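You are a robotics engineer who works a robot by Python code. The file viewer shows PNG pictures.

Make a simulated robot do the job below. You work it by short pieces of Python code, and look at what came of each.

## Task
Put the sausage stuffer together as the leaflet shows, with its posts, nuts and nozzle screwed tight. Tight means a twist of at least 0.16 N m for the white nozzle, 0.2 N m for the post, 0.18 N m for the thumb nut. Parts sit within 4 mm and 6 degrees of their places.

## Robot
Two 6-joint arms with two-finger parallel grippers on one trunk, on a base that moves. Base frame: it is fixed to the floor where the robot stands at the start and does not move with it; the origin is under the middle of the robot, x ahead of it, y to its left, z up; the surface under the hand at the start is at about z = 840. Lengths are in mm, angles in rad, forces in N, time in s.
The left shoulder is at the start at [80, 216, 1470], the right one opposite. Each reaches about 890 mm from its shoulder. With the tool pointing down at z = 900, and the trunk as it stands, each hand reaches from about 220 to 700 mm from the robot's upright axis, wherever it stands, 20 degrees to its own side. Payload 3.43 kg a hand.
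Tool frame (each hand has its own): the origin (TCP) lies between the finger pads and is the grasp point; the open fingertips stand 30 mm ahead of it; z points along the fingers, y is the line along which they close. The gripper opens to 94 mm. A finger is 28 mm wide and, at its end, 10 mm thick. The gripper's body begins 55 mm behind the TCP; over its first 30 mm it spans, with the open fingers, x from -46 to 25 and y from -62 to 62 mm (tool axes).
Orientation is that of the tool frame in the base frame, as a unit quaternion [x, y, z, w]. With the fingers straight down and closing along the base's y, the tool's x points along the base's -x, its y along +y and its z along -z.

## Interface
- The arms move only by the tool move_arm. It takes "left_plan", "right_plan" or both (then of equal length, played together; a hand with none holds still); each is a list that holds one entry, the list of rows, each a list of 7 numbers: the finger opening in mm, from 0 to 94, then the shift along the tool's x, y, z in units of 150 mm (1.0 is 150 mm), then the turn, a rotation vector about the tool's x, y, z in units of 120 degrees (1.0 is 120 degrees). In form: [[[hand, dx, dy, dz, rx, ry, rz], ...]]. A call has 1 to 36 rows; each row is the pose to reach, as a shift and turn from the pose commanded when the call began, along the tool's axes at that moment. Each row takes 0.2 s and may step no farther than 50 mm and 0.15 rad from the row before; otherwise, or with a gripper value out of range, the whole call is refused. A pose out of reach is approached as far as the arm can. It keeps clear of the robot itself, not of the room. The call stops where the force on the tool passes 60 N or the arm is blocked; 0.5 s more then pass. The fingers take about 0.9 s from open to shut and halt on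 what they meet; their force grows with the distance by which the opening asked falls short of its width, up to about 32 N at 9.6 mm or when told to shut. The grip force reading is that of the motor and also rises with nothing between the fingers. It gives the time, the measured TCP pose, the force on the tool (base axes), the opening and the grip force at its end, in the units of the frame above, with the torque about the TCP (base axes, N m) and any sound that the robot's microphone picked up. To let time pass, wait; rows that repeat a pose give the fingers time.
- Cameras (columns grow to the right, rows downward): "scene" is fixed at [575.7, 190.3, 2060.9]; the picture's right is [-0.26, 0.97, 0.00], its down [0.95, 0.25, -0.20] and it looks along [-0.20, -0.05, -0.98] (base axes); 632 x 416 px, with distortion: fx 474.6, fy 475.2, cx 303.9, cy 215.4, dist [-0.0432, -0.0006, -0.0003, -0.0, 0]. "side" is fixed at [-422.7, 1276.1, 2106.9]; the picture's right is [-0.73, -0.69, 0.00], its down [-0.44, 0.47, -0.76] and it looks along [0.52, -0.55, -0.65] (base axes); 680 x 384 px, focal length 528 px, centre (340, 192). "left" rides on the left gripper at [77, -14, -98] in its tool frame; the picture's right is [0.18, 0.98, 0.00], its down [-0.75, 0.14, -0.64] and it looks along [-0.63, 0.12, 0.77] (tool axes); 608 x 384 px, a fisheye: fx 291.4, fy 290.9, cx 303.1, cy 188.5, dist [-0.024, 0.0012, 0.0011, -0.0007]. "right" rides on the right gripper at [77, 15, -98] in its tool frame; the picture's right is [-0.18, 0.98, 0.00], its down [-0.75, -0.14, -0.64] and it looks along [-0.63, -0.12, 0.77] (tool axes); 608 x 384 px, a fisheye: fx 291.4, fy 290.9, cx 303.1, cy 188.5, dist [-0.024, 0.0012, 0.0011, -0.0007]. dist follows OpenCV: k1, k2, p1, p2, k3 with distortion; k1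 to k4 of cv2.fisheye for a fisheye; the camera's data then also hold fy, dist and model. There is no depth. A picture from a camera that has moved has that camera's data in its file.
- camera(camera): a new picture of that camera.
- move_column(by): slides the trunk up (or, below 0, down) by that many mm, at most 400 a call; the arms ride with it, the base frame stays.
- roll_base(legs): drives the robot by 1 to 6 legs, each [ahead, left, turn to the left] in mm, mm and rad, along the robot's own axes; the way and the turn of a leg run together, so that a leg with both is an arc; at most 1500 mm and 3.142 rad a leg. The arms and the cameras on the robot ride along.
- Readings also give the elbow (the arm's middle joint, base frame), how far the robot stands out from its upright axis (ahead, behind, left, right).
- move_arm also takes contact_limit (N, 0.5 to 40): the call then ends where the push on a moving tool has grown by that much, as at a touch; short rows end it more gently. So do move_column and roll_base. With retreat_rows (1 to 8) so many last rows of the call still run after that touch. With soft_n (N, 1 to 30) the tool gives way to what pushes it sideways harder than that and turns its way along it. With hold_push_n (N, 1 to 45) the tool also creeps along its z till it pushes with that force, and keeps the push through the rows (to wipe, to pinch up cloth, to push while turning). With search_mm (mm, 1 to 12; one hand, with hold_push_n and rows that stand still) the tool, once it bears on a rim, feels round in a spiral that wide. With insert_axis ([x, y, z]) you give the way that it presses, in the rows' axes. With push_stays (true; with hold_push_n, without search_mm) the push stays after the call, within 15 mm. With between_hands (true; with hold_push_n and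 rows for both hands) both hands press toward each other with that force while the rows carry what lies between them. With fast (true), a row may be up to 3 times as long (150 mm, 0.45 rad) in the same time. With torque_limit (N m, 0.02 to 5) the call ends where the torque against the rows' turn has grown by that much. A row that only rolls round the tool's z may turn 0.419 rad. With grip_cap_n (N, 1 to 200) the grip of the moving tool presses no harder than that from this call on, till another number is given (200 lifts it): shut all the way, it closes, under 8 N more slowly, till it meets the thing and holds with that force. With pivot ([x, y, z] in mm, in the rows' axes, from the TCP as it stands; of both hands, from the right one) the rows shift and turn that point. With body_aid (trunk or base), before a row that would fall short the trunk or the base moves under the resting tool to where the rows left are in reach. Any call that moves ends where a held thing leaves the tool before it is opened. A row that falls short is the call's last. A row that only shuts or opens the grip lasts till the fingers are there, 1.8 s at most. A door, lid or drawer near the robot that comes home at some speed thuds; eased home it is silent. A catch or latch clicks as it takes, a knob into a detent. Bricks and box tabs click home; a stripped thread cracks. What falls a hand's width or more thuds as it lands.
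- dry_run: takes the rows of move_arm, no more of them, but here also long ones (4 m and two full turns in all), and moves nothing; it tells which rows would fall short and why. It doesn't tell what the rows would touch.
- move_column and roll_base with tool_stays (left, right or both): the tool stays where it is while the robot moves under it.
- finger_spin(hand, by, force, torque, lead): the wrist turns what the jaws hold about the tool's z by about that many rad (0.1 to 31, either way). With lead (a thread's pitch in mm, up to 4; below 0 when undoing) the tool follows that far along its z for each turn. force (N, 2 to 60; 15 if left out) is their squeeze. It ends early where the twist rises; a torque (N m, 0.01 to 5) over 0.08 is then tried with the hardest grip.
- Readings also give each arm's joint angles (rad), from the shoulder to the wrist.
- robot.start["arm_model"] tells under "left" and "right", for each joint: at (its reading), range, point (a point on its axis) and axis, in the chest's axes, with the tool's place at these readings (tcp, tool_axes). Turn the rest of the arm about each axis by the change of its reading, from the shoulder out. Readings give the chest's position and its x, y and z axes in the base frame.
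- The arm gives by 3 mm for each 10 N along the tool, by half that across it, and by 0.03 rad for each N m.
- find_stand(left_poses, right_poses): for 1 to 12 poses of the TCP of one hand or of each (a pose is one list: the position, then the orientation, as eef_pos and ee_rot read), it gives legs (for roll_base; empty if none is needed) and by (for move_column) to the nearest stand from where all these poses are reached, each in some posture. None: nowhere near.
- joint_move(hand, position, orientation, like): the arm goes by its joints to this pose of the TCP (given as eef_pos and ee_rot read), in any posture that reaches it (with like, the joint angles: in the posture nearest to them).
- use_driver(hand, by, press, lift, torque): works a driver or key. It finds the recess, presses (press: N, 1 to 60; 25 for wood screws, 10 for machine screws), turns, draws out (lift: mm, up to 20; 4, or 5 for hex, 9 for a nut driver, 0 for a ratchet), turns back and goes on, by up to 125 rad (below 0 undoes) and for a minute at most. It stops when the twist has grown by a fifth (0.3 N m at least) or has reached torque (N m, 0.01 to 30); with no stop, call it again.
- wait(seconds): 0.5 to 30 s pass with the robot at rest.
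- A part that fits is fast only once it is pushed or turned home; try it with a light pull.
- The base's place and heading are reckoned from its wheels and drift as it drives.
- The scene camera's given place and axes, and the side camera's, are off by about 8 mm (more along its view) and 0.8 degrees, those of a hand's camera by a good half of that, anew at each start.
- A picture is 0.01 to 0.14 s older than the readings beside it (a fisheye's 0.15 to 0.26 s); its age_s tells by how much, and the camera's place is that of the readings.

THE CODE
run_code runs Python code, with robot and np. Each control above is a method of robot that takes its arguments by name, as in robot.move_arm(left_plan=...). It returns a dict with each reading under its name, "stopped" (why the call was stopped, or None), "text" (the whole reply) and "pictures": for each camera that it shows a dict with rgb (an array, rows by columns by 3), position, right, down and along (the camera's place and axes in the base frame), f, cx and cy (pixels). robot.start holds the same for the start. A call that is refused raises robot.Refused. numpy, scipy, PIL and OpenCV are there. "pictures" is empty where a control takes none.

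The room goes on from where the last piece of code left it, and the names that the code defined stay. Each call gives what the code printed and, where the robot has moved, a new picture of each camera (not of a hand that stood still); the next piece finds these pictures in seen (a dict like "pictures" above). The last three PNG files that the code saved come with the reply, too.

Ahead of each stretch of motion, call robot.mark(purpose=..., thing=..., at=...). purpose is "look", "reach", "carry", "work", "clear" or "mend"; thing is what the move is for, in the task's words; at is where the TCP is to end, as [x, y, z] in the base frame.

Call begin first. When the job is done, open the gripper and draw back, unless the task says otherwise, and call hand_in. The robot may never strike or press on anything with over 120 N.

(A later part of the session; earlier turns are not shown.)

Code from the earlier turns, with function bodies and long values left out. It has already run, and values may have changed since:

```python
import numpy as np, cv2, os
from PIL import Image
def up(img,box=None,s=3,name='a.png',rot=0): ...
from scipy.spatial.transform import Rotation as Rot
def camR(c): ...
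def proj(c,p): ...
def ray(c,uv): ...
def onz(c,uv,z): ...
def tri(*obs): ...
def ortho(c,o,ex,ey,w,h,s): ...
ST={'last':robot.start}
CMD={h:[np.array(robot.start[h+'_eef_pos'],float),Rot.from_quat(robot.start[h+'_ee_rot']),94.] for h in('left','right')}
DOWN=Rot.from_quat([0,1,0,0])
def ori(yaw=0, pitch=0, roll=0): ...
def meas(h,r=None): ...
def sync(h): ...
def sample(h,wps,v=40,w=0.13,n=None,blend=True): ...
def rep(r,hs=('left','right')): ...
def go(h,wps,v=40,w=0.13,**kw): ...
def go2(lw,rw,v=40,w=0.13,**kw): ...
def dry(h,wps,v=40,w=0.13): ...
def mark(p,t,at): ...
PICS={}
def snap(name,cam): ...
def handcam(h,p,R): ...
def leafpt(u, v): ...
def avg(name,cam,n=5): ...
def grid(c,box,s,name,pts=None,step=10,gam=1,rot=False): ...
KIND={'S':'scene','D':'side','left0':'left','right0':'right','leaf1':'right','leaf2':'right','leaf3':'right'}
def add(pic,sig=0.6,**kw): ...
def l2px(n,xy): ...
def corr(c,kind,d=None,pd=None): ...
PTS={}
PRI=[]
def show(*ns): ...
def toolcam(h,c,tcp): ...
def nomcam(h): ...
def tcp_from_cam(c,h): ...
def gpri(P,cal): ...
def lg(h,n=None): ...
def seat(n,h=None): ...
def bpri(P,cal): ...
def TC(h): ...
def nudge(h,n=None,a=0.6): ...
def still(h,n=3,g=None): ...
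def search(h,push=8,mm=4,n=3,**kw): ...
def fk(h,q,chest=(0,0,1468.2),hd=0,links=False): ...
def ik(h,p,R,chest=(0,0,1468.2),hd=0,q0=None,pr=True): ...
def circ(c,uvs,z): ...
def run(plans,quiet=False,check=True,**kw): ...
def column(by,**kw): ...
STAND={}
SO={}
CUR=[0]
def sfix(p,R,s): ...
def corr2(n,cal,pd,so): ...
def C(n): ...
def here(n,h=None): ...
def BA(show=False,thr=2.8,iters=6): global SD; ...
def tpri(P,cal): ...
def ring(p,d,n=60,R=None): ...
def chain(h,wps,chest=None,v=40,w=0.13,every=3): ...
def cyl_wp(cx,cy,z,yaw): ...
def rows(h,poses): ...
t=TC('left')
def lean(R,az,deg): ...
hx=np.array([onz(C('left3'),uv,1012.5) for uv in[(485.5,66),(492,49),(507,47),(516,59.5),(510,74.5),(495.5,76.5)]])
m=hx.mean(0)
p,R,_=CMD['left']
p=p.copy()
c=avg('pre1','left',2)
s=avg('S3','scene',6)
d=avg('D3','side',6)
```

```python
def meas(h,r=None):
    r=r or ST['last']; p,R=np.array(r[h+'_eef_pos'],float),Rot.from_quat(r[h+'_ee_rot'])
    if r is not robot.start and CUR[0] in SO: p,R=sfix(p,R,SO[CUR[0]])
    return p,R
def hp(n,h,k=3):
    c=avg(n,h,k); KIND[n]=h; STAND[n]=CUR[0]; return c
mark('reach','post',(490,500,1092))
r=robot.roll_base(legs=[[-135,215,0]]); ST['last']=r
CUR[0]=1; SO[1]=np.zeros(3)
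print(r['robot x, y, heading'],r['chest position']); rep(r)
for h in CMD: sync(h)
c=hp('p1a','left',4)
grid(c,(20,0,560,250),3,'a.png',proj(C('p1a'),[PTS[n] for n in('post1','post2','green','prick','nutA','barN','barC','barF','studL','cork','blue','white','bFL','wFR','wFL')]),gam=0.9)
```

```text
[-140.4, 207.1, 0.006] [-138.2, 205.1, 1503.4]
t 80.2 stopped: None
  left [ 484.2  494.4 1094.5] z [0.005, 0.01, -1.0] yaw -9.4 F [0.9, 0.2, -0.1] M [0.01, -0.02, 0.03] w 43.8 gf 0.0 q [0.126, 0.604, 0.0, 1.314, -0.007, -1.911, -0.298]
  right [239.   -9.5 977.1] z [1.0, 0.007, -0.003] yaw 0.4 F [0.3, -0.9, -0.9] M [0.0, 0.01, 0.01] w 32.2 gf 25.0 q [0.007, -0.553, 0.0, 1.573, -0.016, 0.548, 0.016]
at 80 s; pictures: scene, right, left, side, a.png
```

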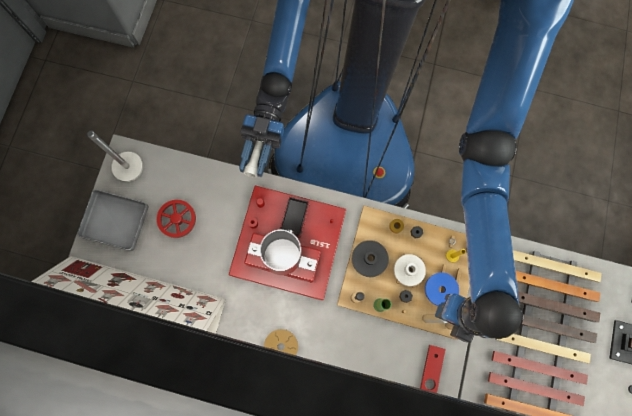

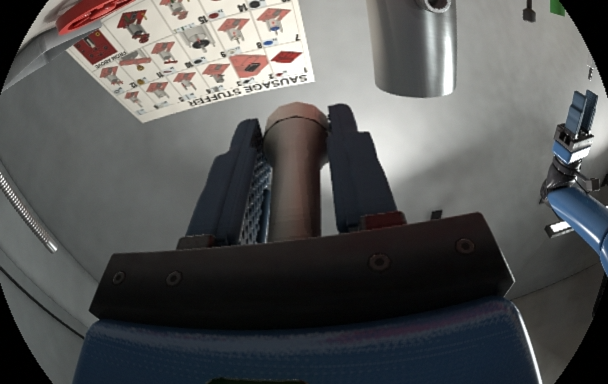

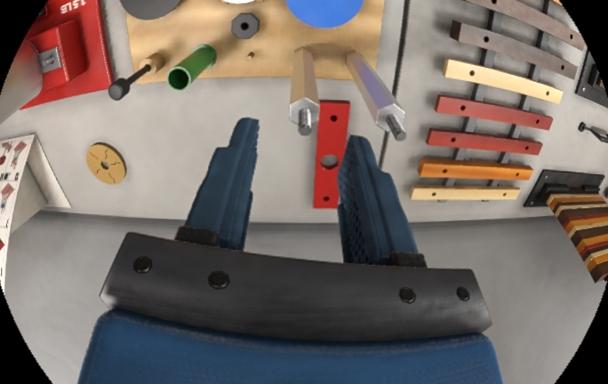

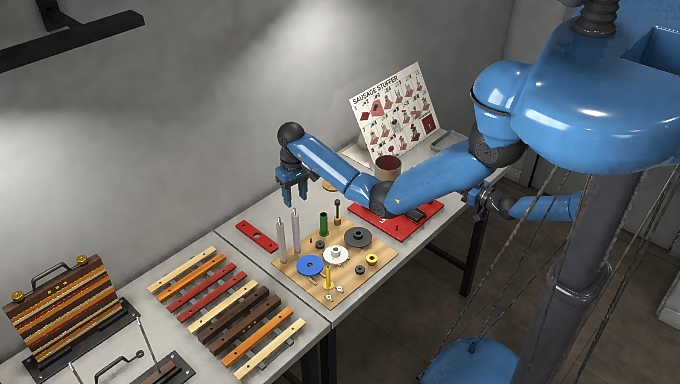

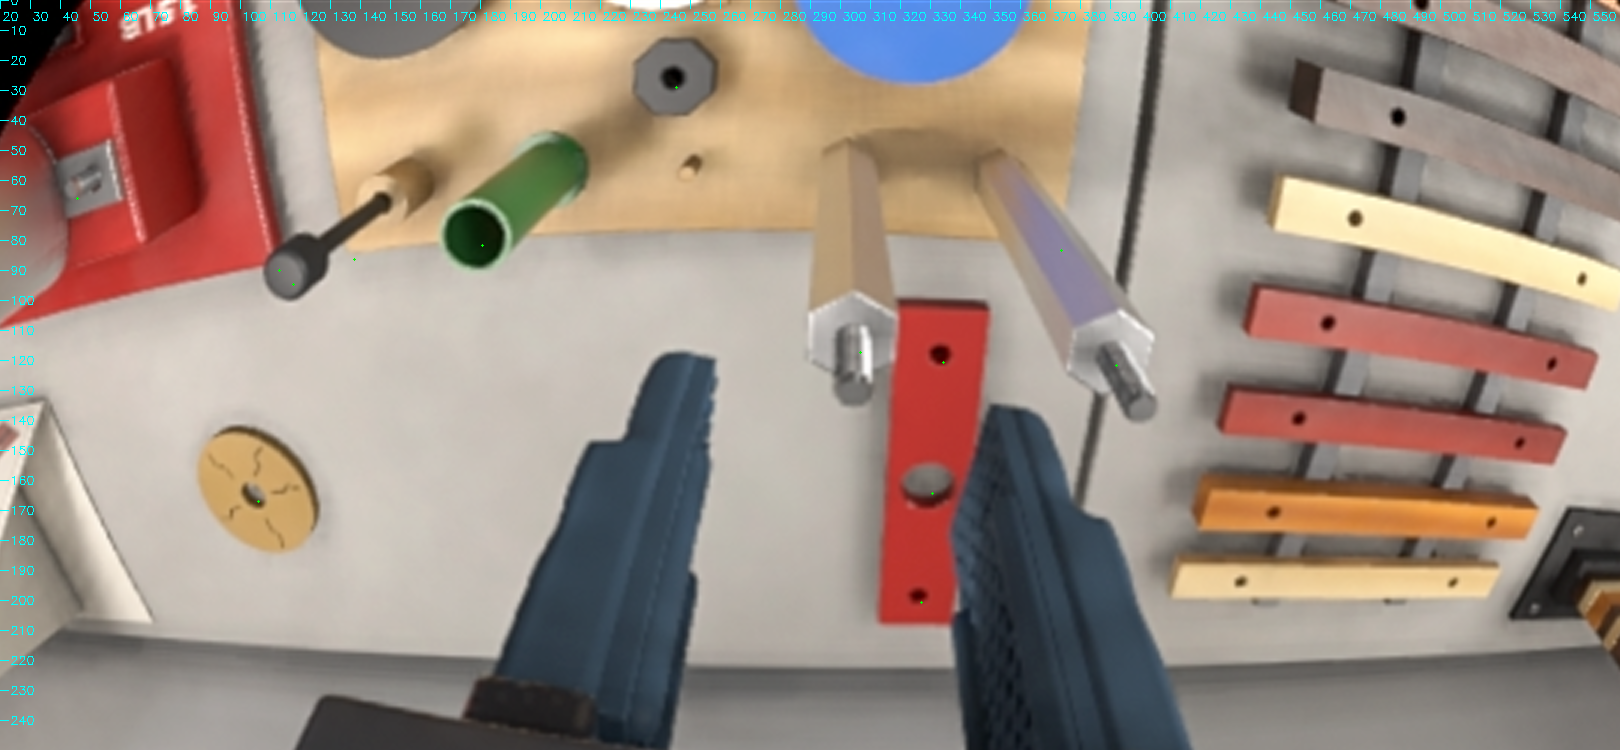

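```python
add('p1a',0.6,nutA=(244.3,25.7),green=(178.5,78),barN=(333.3,117.7),barC=(329,161.5),barF=(326,198.3),cork=(104.3,165),prick=(116,91.7),post1=(304.2,113.7),post2=(390,117.8),pt1=(304.7,129.7),pt2=(400.7,135.3),lF=(70.7,207.3))
add('D',0.8,pt1=(293.4,208.4),pt2=(278.3,218.2))
def ppri(P,cal): return np.r_[(P['pt1']-P['post1'])[:2]/.4,(P['pt2']-P['post2'])[:2]/.4,(P['pt1'][2]-P['pt2'][2])/.3]
PRI[:]=[gpri,bpri,tpri,ppri]
BA(); show('post1','post2','pt1','pt2','studL','studR')
for h in CMD: sync(h)
lg('left','p1a'); print(here('p1a')[0])
for vs in([(305,97.3),(319.3,106),(318,123),(289,120.5),(290,104.5)],[(393.3,102.7),(404.7,112.3),(402,126),(388,133),(375,123.3),(377.3,108.7)]):
    hx=np.array([onz(C('p1a'),uv,PTS['post1'][2]) for uv in vs]); m=PTS['post1' if len(vs)==5 else 'post2']
    print(hx.mean(0),np.linalg.norm(hx-m,axis=1),np.degrees(np.arctan2((hx-m)[:,1],(hx-m)[:,0]))%60)
c=hp('r1','right',4)
grid(c,(330,0,608,140),5,'a.png',proj(C('r1'),np.r_[ring((438,112.7,1021),90),[PTS['prick'],PTS['green']]]))
```

```text
stand 1 [4.05 1.51] 0.17 deg
cost 138 n 772 [('cyl3', 'cork', [-1.8, 1.1])]
post1 [ 490.6  499.9 1012.3] [0.8 0.7 1.3]
post2 [ 491.3  560.1 1012.2] [0.8 0.8 1.3]
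pt1 [ 490.4  499.9 1036.5] [0.8 0.7 1.4]
pt2 [ 491.4  560.3 1036.5] [0.9 0.8 1.4]
studL [438.  183.1 920.1] [0.6 0.6 1. ]
studR [438.2  42.3 920.2] [0.7 0.6 1.1]
read-cmd / cam-cmd [0. 0. 0.] [0. 0. 0.] [-0.15  0.83 -0.52] [-0.14 -0.14 -0.06]
[ 486.97  496.87 1093.98]
[ 488.43  499.86 1012.33] [11.71 11.35 12.06 11.7  11.46] [58.9  59.64 52.87 59.11 56.38]
[ 491.24  559.98 1012.33] [11.86 11.22 11.57 12.22 11.67 12.39] [59.36 58.12  0.21  1.97 55.19 58.73]
at 80 s; pictures: a.png
```

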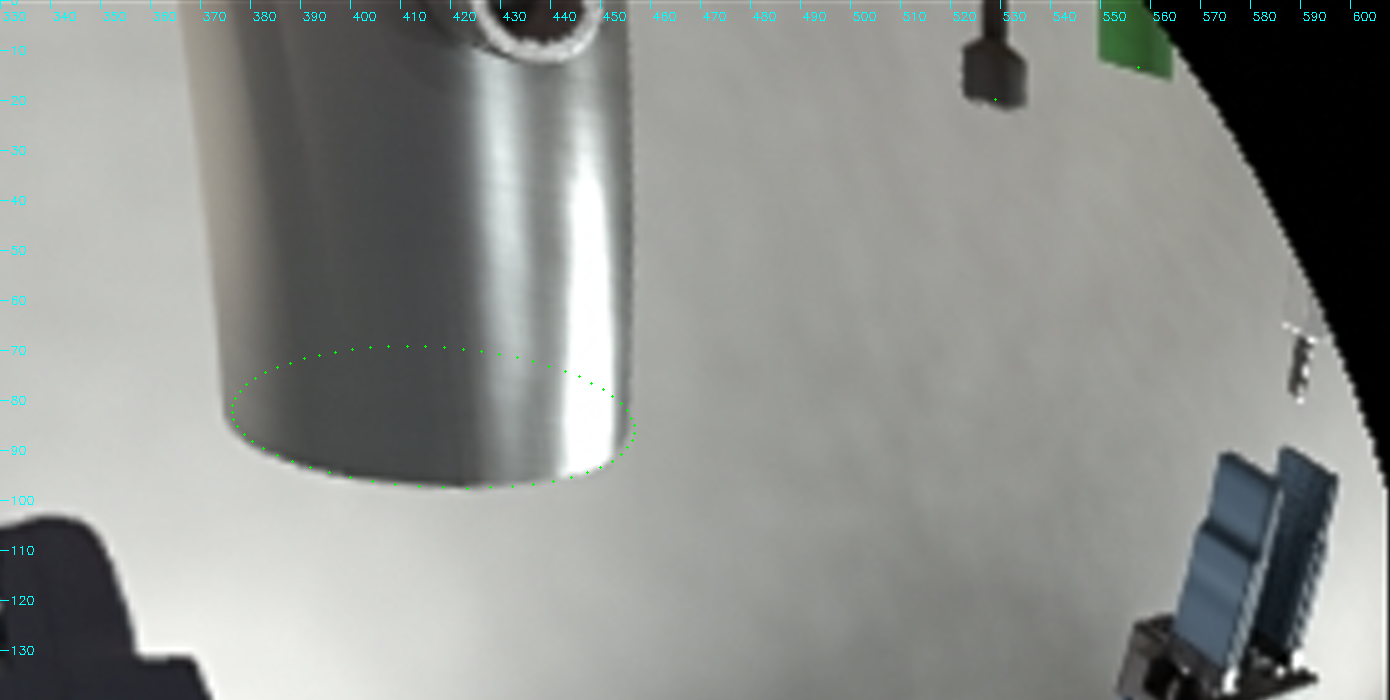

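```python
nudge('left','p1a',0.9)
mark('reach','post',(490.5,499.9,1000))
r=go('left',[((490.5,499.9,1055),ori(-2),40,20),((490.5,499.9,1000),None,36,16)])
c=hp('p1b','left',3); lg('left','p1b')
def hexpts(p,Rr_,a0,n=6,R=None):
    a=np.radians(a0+np.arange(n)*360/n); q=np.c_[np.cos(a),np.sin(a),0*a]*Rr_
    return np.array(p,float)+(q if R is None else R.apply(q))
grid(c,(230,20,400,280),5,'a.png',proj(TC('left'),np.r_[hexpts((0,0,-12.3),11.7,0),ring((0,0,-36.5),8,12),hexpts((0,0,156),11.7,0)]),gam=0.9)
```

```text
t 81.9 stopped: None
  left [490.81 501.15 999.6 ] z [-0.002, 0.0, -1.0] yaw -1.9 F [-0.7, -0.3, -0.3] M [0.0, 0.01, 0.01] w 35.8 gf 0.1 q [0.134, 0.6, 0.0, 1.019, 0.0, -1.623, -0.176]
  > left joints allow a turn about the tool's z of: [2.793, -3.142]
read-cmd / cam-cmd [ 0.31  1.25 -0.4 ] [0.   0.11 0.11] [ 0.42  2.16 -2.14] [ 0.03  0.11 -0.02]
at 82 s; pictures: scene, right, left, side, a.png
```

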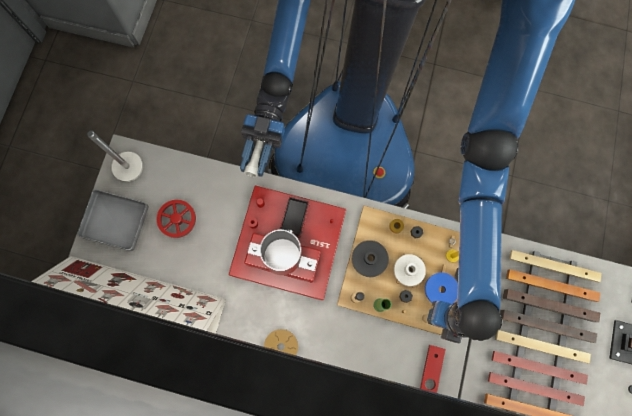

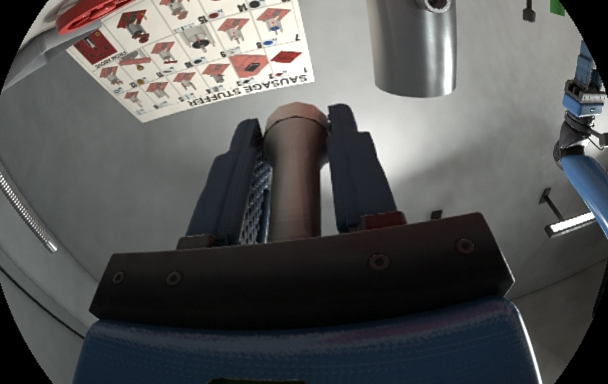

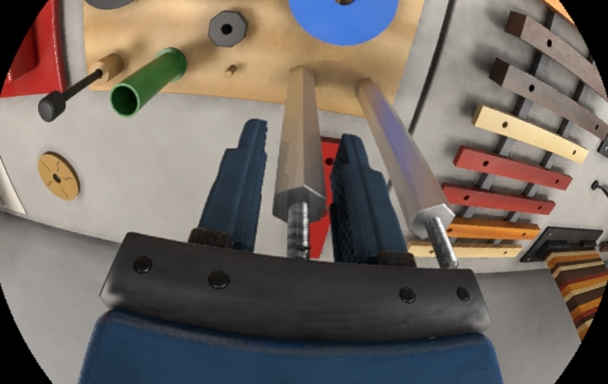

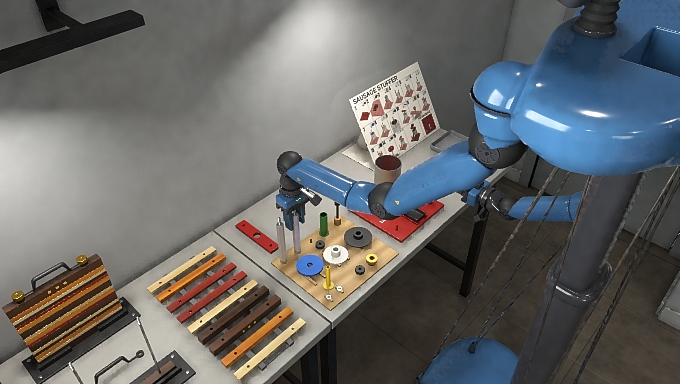

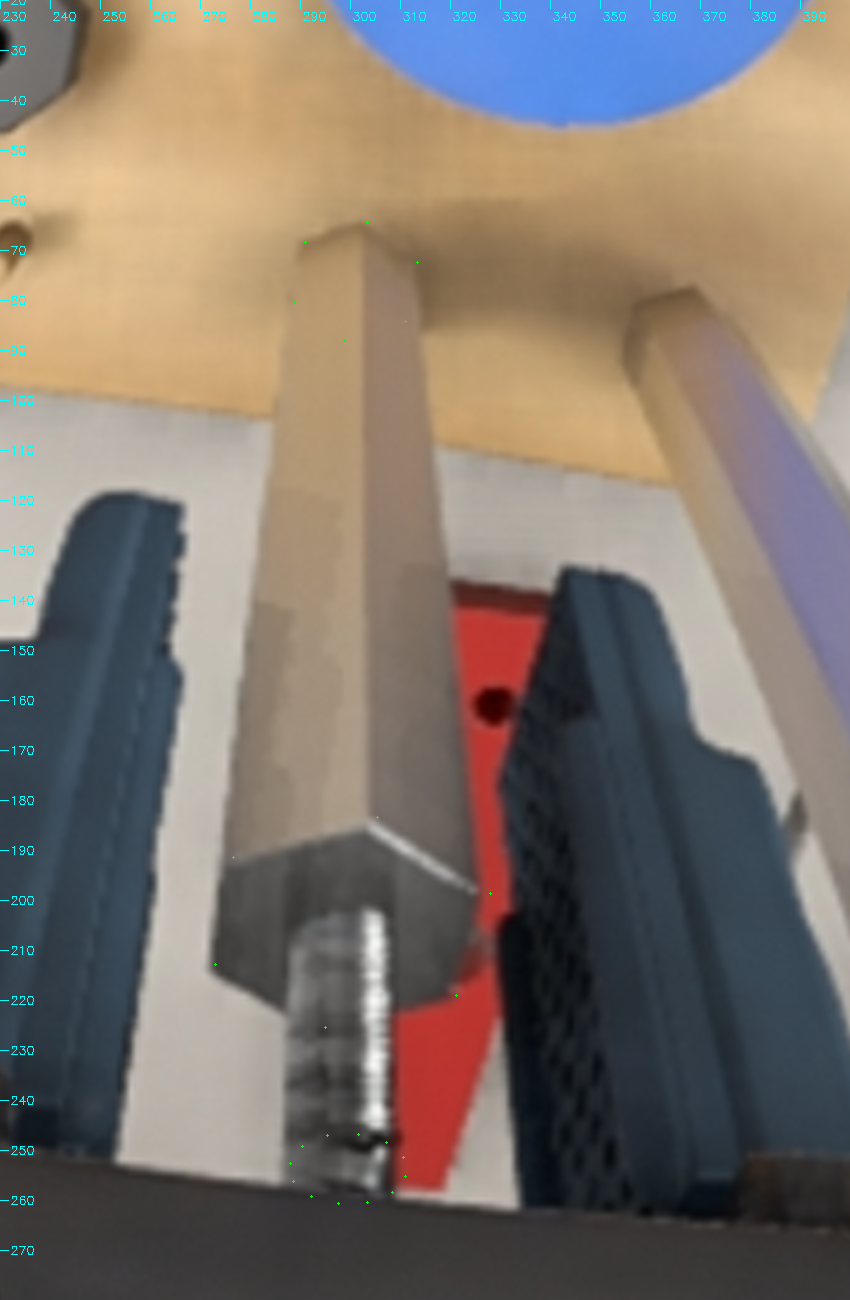

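```python
p=CMD['left'][0].copy()
r=go('left',[(None,None,0)]*3,quiet=True)
mark('carry','post',(438,183,1076))
r=go('left',[(p+[0,0,32],None,0,8),(None,),(None,)])
c=hp('p1c','left',3); lg('left','p1c')
grid(c,(230,20,400,280),5,'a.png',proj(TC('left'),np.r_[hexpts((0,0,-12.3),11.7,0),ring((0,0,-36.5),8,12),hexpts((0,0,156),11.7,0)]),gam=0.9)
```

```text
t 84.4 stopped: None
  left [ 489.52  499.45 1031.1 ] z [-0.002, 0.0, -1.0] yaw -1.9 F [0.1, 0.4, -1.8] M [-0.02, 0.0, 0.01] w 19.6 gf 31.7 q [0.133, 0.593, 0.0, 1.136, 0.0, -1.733, -0.175]
  > left_mean force: [-0.29, 0.15, -1.23]
  > right_mean force: [-0.04, -0.2, -0.23]
  > left joints allow a turn about the tool's z of: [2.793, -3.142]
read-cmd / cam-cmd [-0.98 -0.45 -0.9 ] [0.   0.11 0.11] [-1.63  1.16 -0.66] [ 0.03  0.2  -0.01]
at 84 s; pictures: scene, left, side, a.png
```

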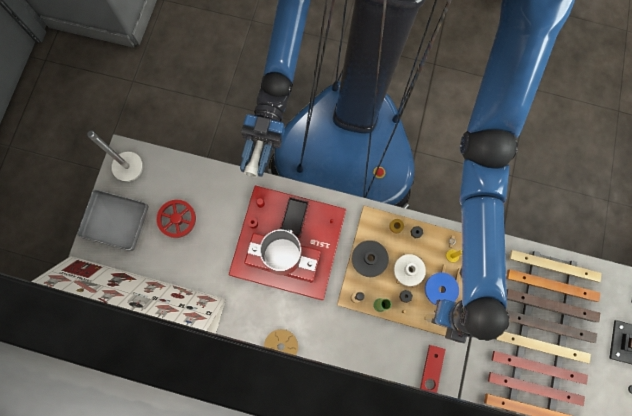

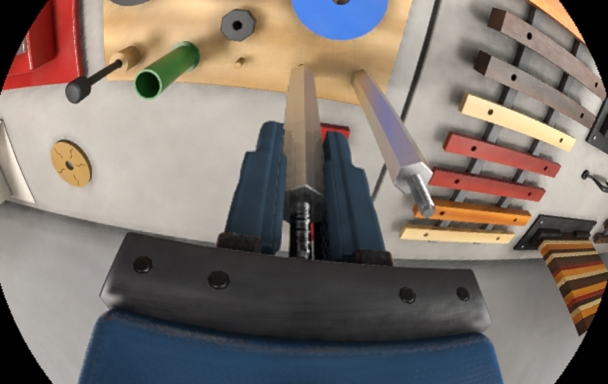

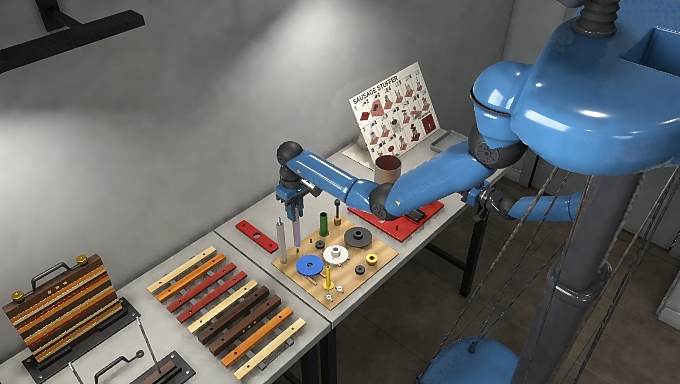

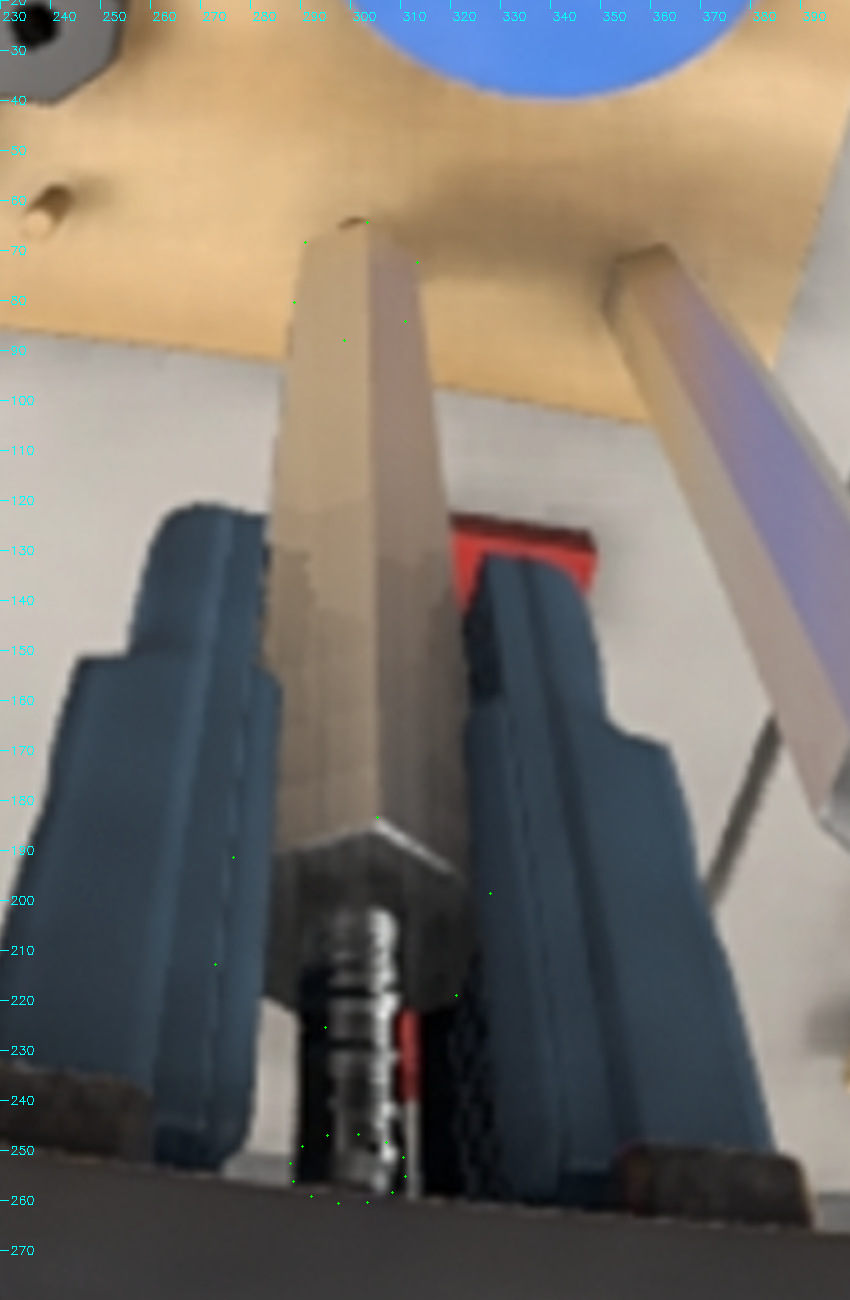

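```python
nudge('left','p1c',0.5)
r=go('left',[((432,430,1058),ori(-2)),((424,290,1078),ori(-2)),((438,212,1088),ori(-2),None,28)])
c=hp('p1d','left',4); lg('left','p1d')
grid(c,(130,0,400,170),5.5,'a.png',proj(C('p1d'),[PTS[n] for n in('studL','studR','pFL','pNL','bFL','pNR','pFR','sock')]),gam=1.0)
```

```text
t 87.0 stopped: None
  left [ 437.27  210.79 1089.6 ] z [-0.002, 0.0, -1.0] yaw -1.9 F [0.1, -0.5, -2.3] M [0.01, -0.03, -0.03] w 19.6 gf 31.7 q [-0.412, 0.574, 0.0, 1.354, 0.002, -1.93, 0.372]
  > left joints allow a turn about the tool's z of: [3.316, -2.618]
read-cmd / cam-cmd [-0.73 -1.21  1.6 ] [0.   0.11 0.11] [-0.88  0.47 -0.92] [-0.07  0.08  0.02]
at 87 s; pictures: scene, right, left, side, a.png
```

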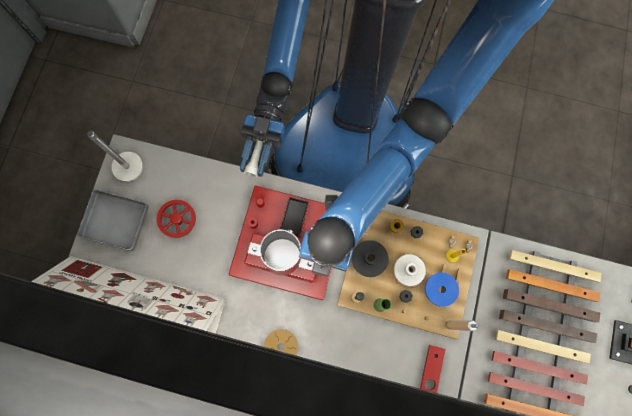

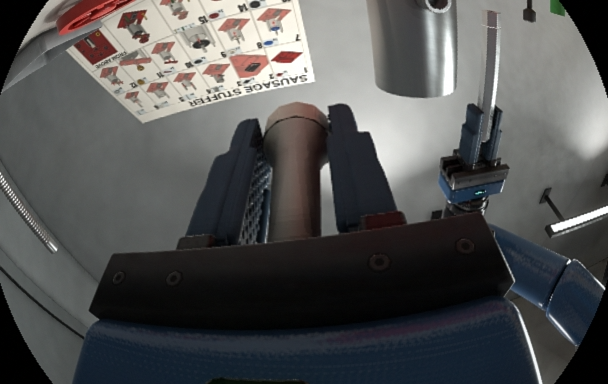

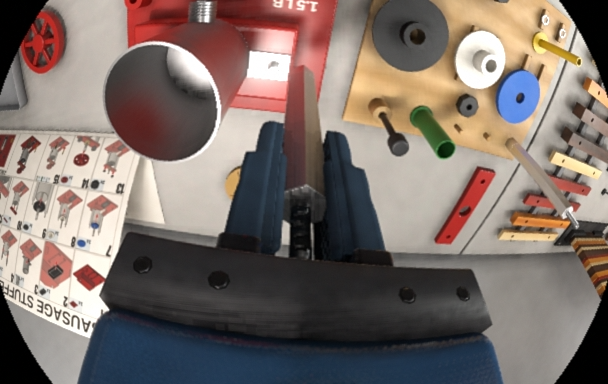

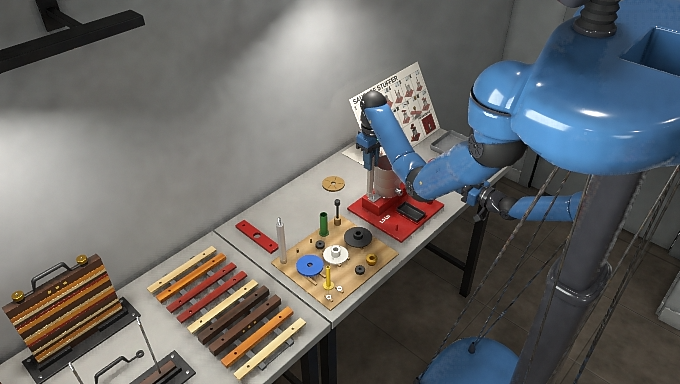

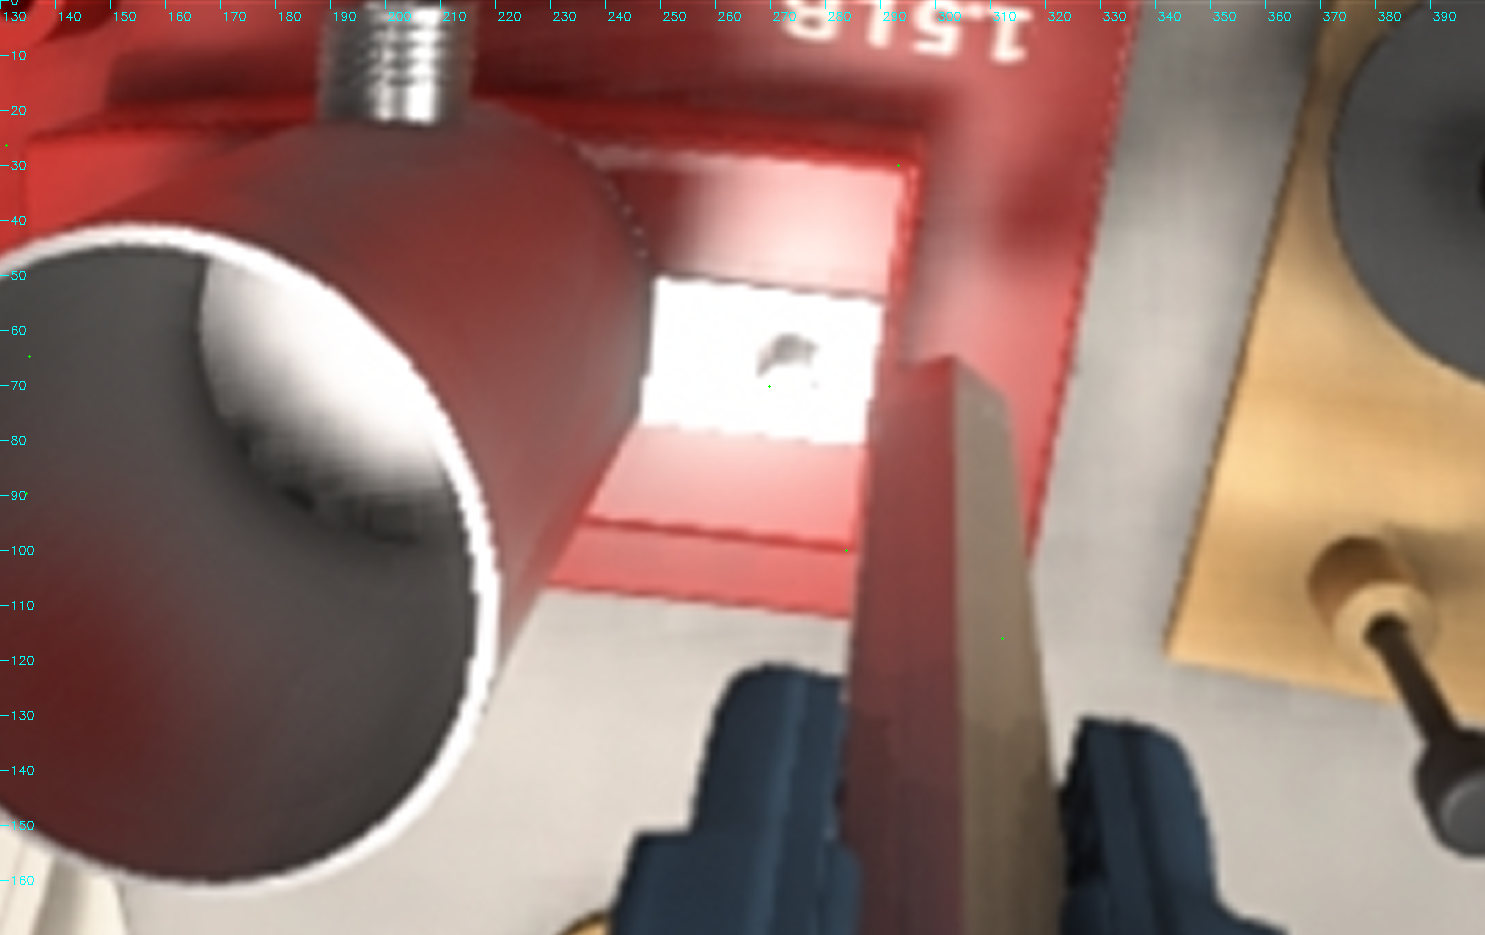

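```python
def crops(n,names,f='a.png',r=14,s=11,gam=1.0,per=5):
    c=C(n); ims=[]
    for k in names:
        uv=proj(c,PTS[k] if isinstance(k,str) else k)[0]; x0,y0=int(round(uv[0]))-r,int(round(uv[1]))-r
        im=grid(c,(x0,y0,x0+2*r,y0+2*r),s,None,[uv],step=5,gam=gam).copy(); cv2.putText(im,'%s %.1f %.1f'%(k if isinstance(k,str) else '',*uv),(30,2*r*s-6),0,0.55,(255,0,255),2); ims.append(im)
    while len(ims)%per: ims.append(ims[0]*0)
    Image.fromarray(np.vstack([np.hstack(ims[i:i+per]) for i in range(0,len(ims),per)])).save(f)
crops('p1d',['studL','pNL','pNR','pFL','lid','white','nutA','green','prick','barN'])
grid(PICS['p1d'],(255,45,330,100),14,'b.png',gam=3.0)
```

```text
at 87 s; pictures: a.png, b.png
```

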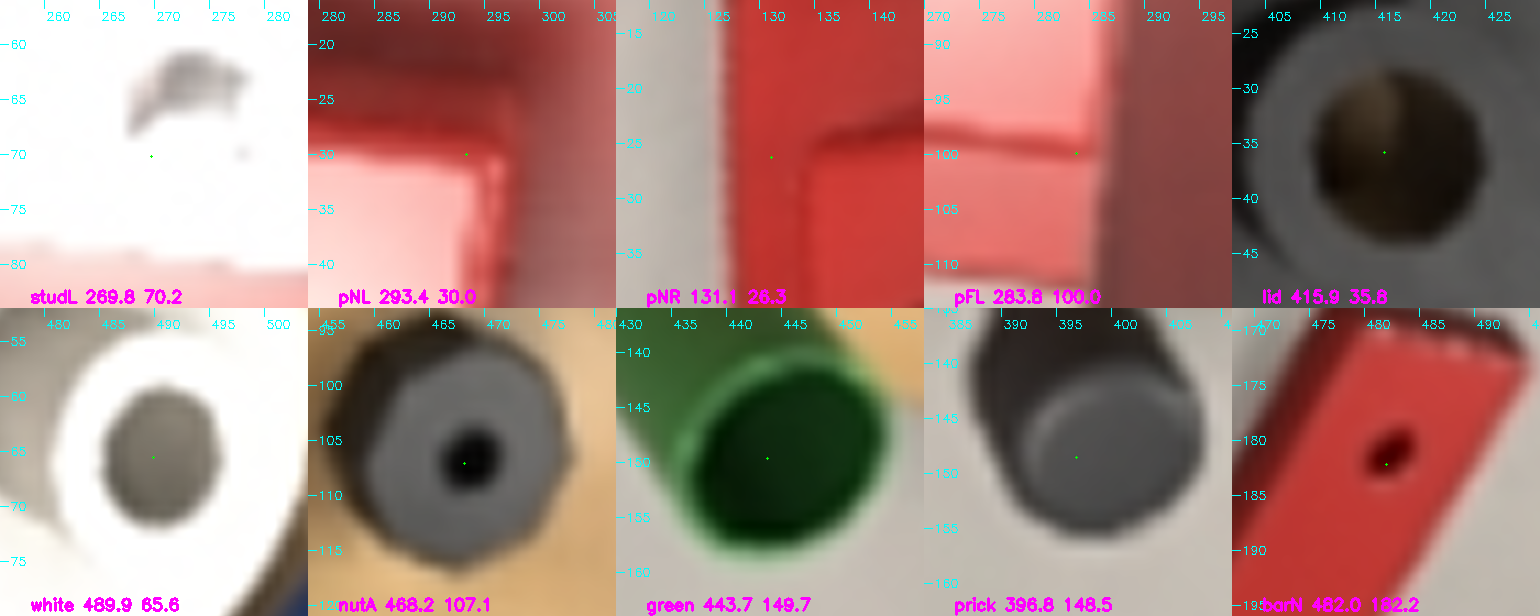

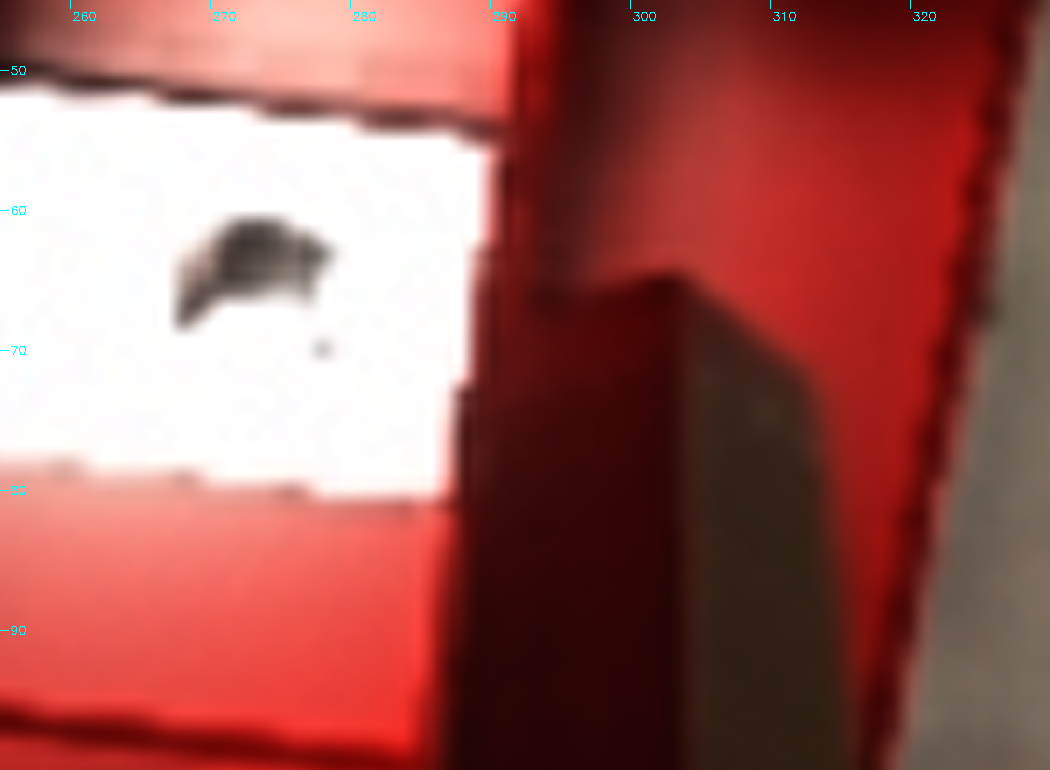

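```python
add('p1d',0.6,studL=(272.3,70.3),pNL=(296,29.8),pNR=(134,25.7),lid=(417.2,36.2),white=(490.7,65.6),nutA=(468.8,106.8),green=(445,149.3),prick=(398.6,148.4),barN=(482.4,181.2))
BA(); lg('left','p1d'); p,R=here('p1d'); foot=p+R.apply([0,0,156]); st=onz(C('p1d'),(272.3,70.3),PTS['studL'][2]); print(foot,st,PTS['studL'])
d=(st+PTS['studL'])/2-foot; print(d)
q=CMD['left'][0]+[d[0],d[1],0]
r=go('left',[(q+[0,0,d[2]+7],None,None,15)],quiet=True)
r=go('left',[(q+[0,0,d[2]-20],None,None,2.5)],contact_limit=4)
c=hp('p1e','left',3); print(here('p1e')[0])
grid(c,(255,30,345,110),12,'a.png',proj(C('p1e'),[PTS['studL'],PTS['pNL']]),gam=1.6)
```

```text
stand 1 [4.02 0.24] 0.18 deg
cost 141 n 790 [('cyl3', 'cork', [-1.8, 1.1])]
read-cmd / cam-cmd [-0.78 -2.47  1.6 ] [0.   0.11 0.12] [-0.88 -1.62  0.12] [-0.09  0.03  0.  ]
[437.04 210.12 932.12] [438.27 183.21 920.21] [438.01 183.17 920.21]
[  1.1  -26.93 -11.91]
t 90.1 stopped: stopped in row 9 (left hand): the force on the tool changed by as much as was asked; the commanded pose now lies on the row's line, as far along as the tool got
  left [ 439.6   183.13 1063.7 ] z [-0.0, -0.002, -1.0] yaw -2.0 F [0.6, -2.9, -1.6] M [-0.04, 0.0, 0.03] w 19.6 gf 31.9 q [-0.452, 0.593, 0.0, 1.236, 0.002, -1.829, 0.412]
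  > left joints allow a turn about the tool's z of: [3.316, -2.443]
  > stopped in row 9 (left hand): the force on the tool changed by as much as was asked; the commanded pose now lies on the row's line, as far along as the tool got
[ 439.08  185.2  1063.26]
at 90 s; pictures: scene, left, side, a.png
```

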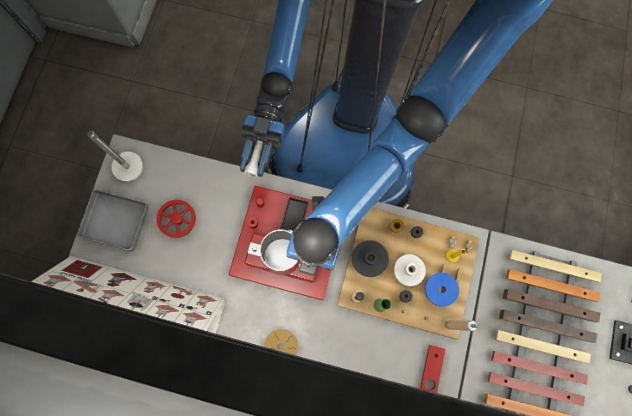

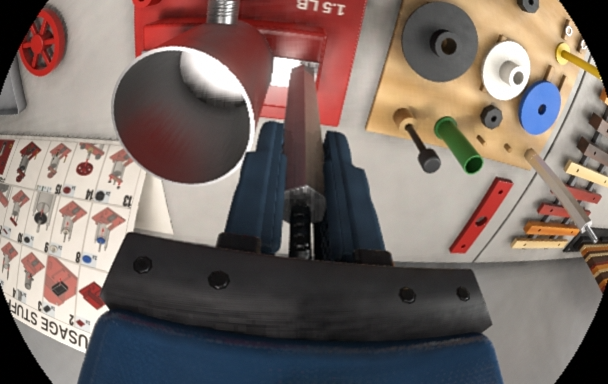

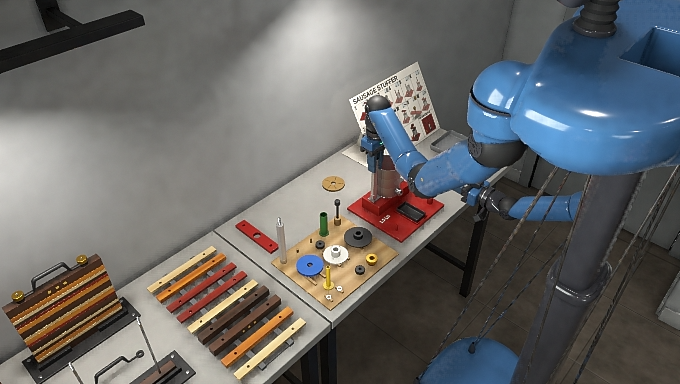

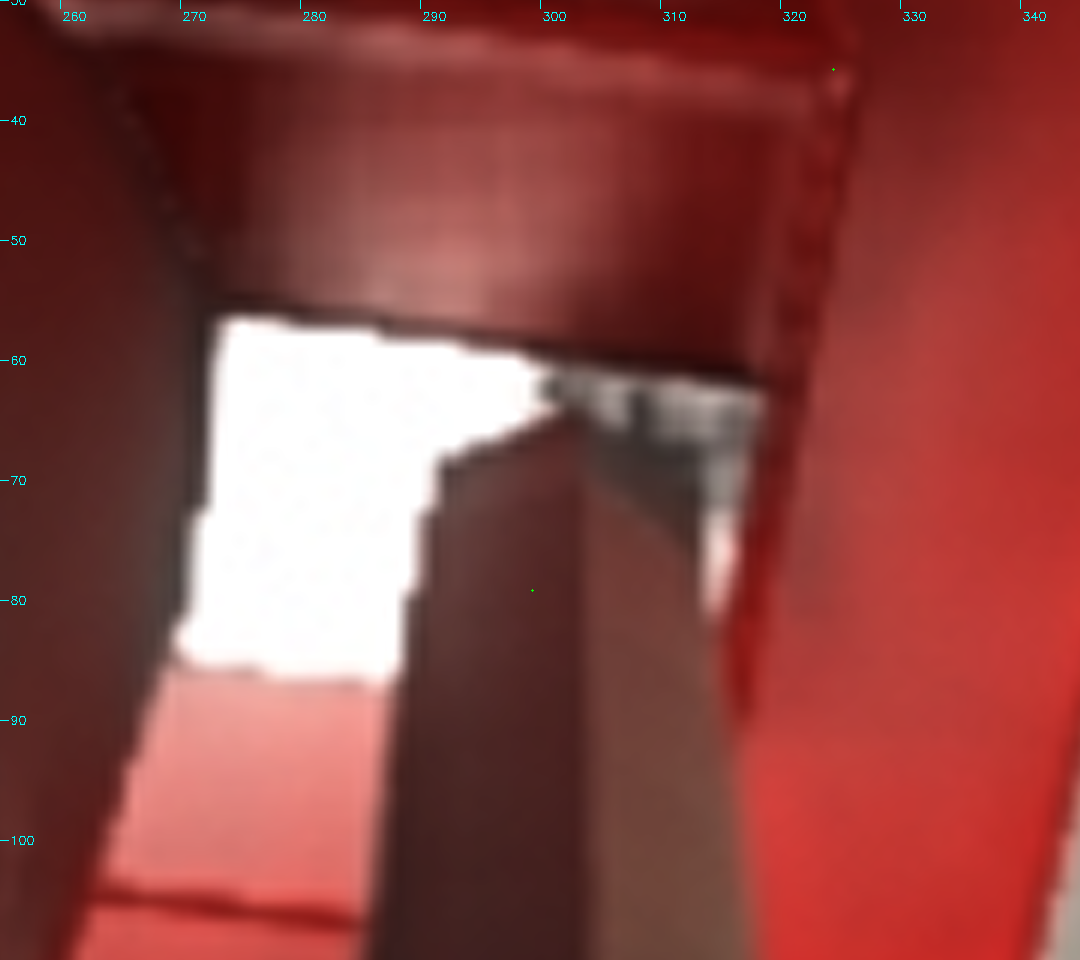

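```python
def spin(h,**kw):
    r=robot.finger_spin(hand=h,**kw); ST['last']=r; sync(h); CMD[h][2]=r[h+'_grip_width']; rep(r,[h]); print([l for l in r['text'].split('\n') if 'roll' in l or 'twist' in l]); return r
mark('work','post',(438,183,1060))
r=spin('left',by=25,force=20,torque=0.28,lead=1.25)
print(r['text'])
c=hp('p1f','left',3); print(here('p1f')[0])
grid(c,(220,20,400,280),5,'a.png',proj(TC('left'),np.r_[hexpts((0,0,-12.3),11.7,0),ring((0,0,-36.5),8,12),hexpts((0,0,156),11.7,0)]),gam=1.0)
```

```text
t 156.4 stopped: None
  left [ 438.7   183.73 1058.7 ] z [-0.008, 0.001, -1.0] yaw -172.8 F [0.1, -0.4, 0.5] M [-0.01, 0.01, -0.02] w 31.7 gf 0.0 q [-0.454, 0.599, 0.0, 1.211, 0.003, -1.819, -2.567]
  > left_mean force: [-0.22, 0.18, 0.15]
  > right_mean force: [-0.03, -0.06, -0.19]
  > fingers rolled: 21.817
  > strokes: 8
['fingers rolled: 21.817']
t: 156.4
left_eef_pos: [434.9, 183.5, 1058.7]
left_ee_rot: [0.998, 0.061, -0.004, -0.001]
left_contact_force: [0.1, -0.4, 0.5]
left_mean force: [-0.22, 0.18, 0.15]
left_moment: [-0.01, 0.01, -0.02]
left_grip_width: 31.7
left_grip_force: 0.0
left_joint angles: [-0.454, 0.599, 0.0, 1.211, 0.003, -1.819, -2.567]
left_elbow: [152.3, 320.3, 1223.2]
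right_eef_pos: [239.9, -6.6, 977.1]
right_ee_rot: [-0.001, 0.708, 0.002, 0.706]
right_contact_force: [-0.1, -0.8, 0.4]
right_mean force: [-0.03, -0.06, -0.19]
right_moment: [0.01, 0.04, 0.06]
right_grip_width: 32.2
right_grip_force: 25.2
right_joint angles: [0.007, -0.553, 0.0, 1.573, -0.016, 0.548, 0.014]
right_elbow: [-218.7, -5.8, 1175.6]
trunk travel left (down, up): [-835.0, 5.0]
robot x, y, heading: [-140.6, 207.3, 0.006]
stands out: [678.0, 408.0, 361.0, 362.0]
chest position: [-140.4, 207.3, 1503.1]
chest axes: [[1.0, 0.0041, -0.0002], [-0.0041, 1.0, 0.0001], [0.0002, -0.0001, 1.0]]
fingers rolled: 21.817
strokes: 8
[ 437.33  184.69 1057.47]
at 156 s; pictures: scene, left, side, a.png
```

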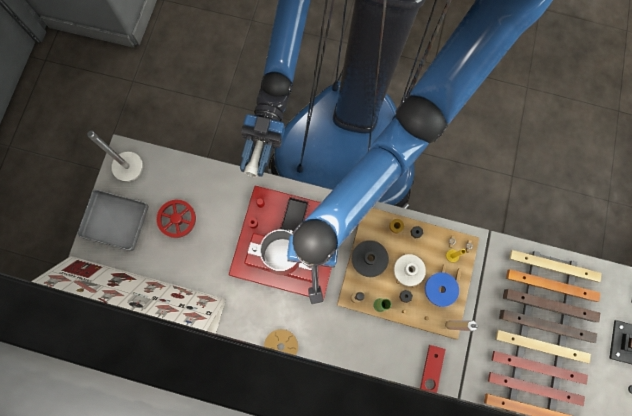

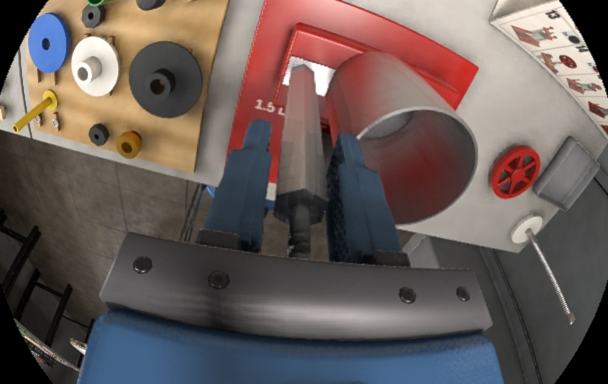

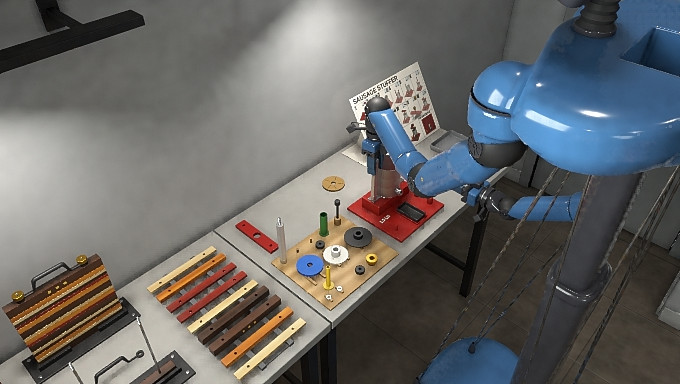

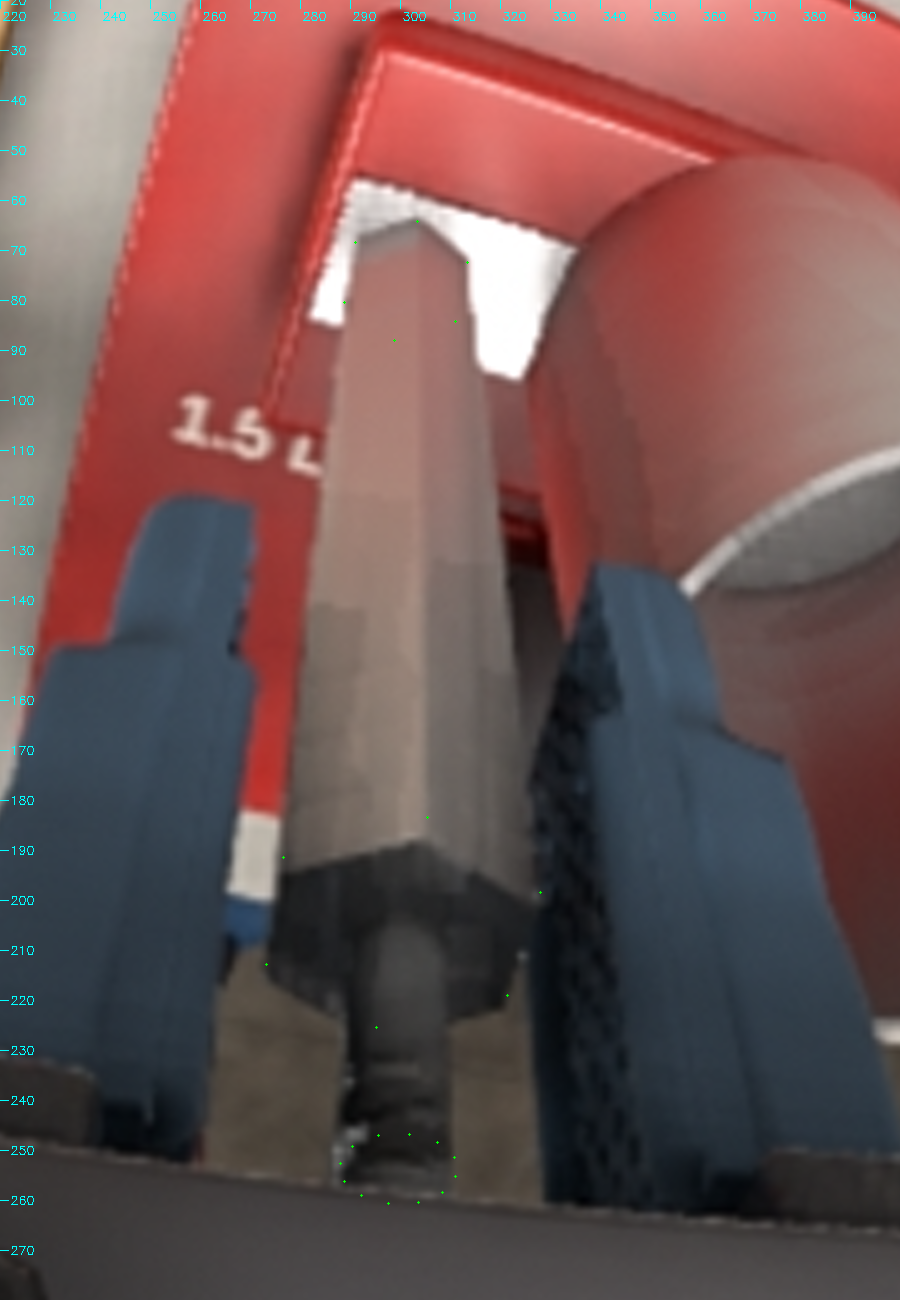

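```python
r=spin('left',by=19,force=20,torque=0.28,lead=1.0)
c=hp('p1g','left',3); print(here('p1g')[0])
grid(c,(220,20,400,280),5,'a.png',proj(TC('left'),np.r_[hexpts((0,0,-12.3),11.7,0),ring((0,0,-36.5),8,12),hexpts((0,0,156),11.7,0)]),gam=1.0)
```

```text
t 185.7 stopped: the twist at the wrist rose to the torque asked for
  left [ 439.4   183.53 1057.7 ] z [-0.011, 0.004, -1.0] yaw -20.4 F [-0.2, -0.4, 0.6] M [0.0, -0.01, 0.02] w 31.8 gf 0.0 q [-0.454, 0.604, 0.0, 1.201, 0.002, -1.815, 0.091]
  > left_mean force: [-0.07, -0.26, 0.19]
  > right_mean force: [0.08, -0.12, -0.25]
  > fingers rolled: 3.211
  > strokes: 4
  > stopped: the twist at the wrist rose to the torque asked for
['fingers rolled: 3.211', 'stopped: the twist at the wrist rose to the torque asked for']
[ 438.56  183.92 1056.59]
at 186 s; pictures: scene, left, side, a.png
```

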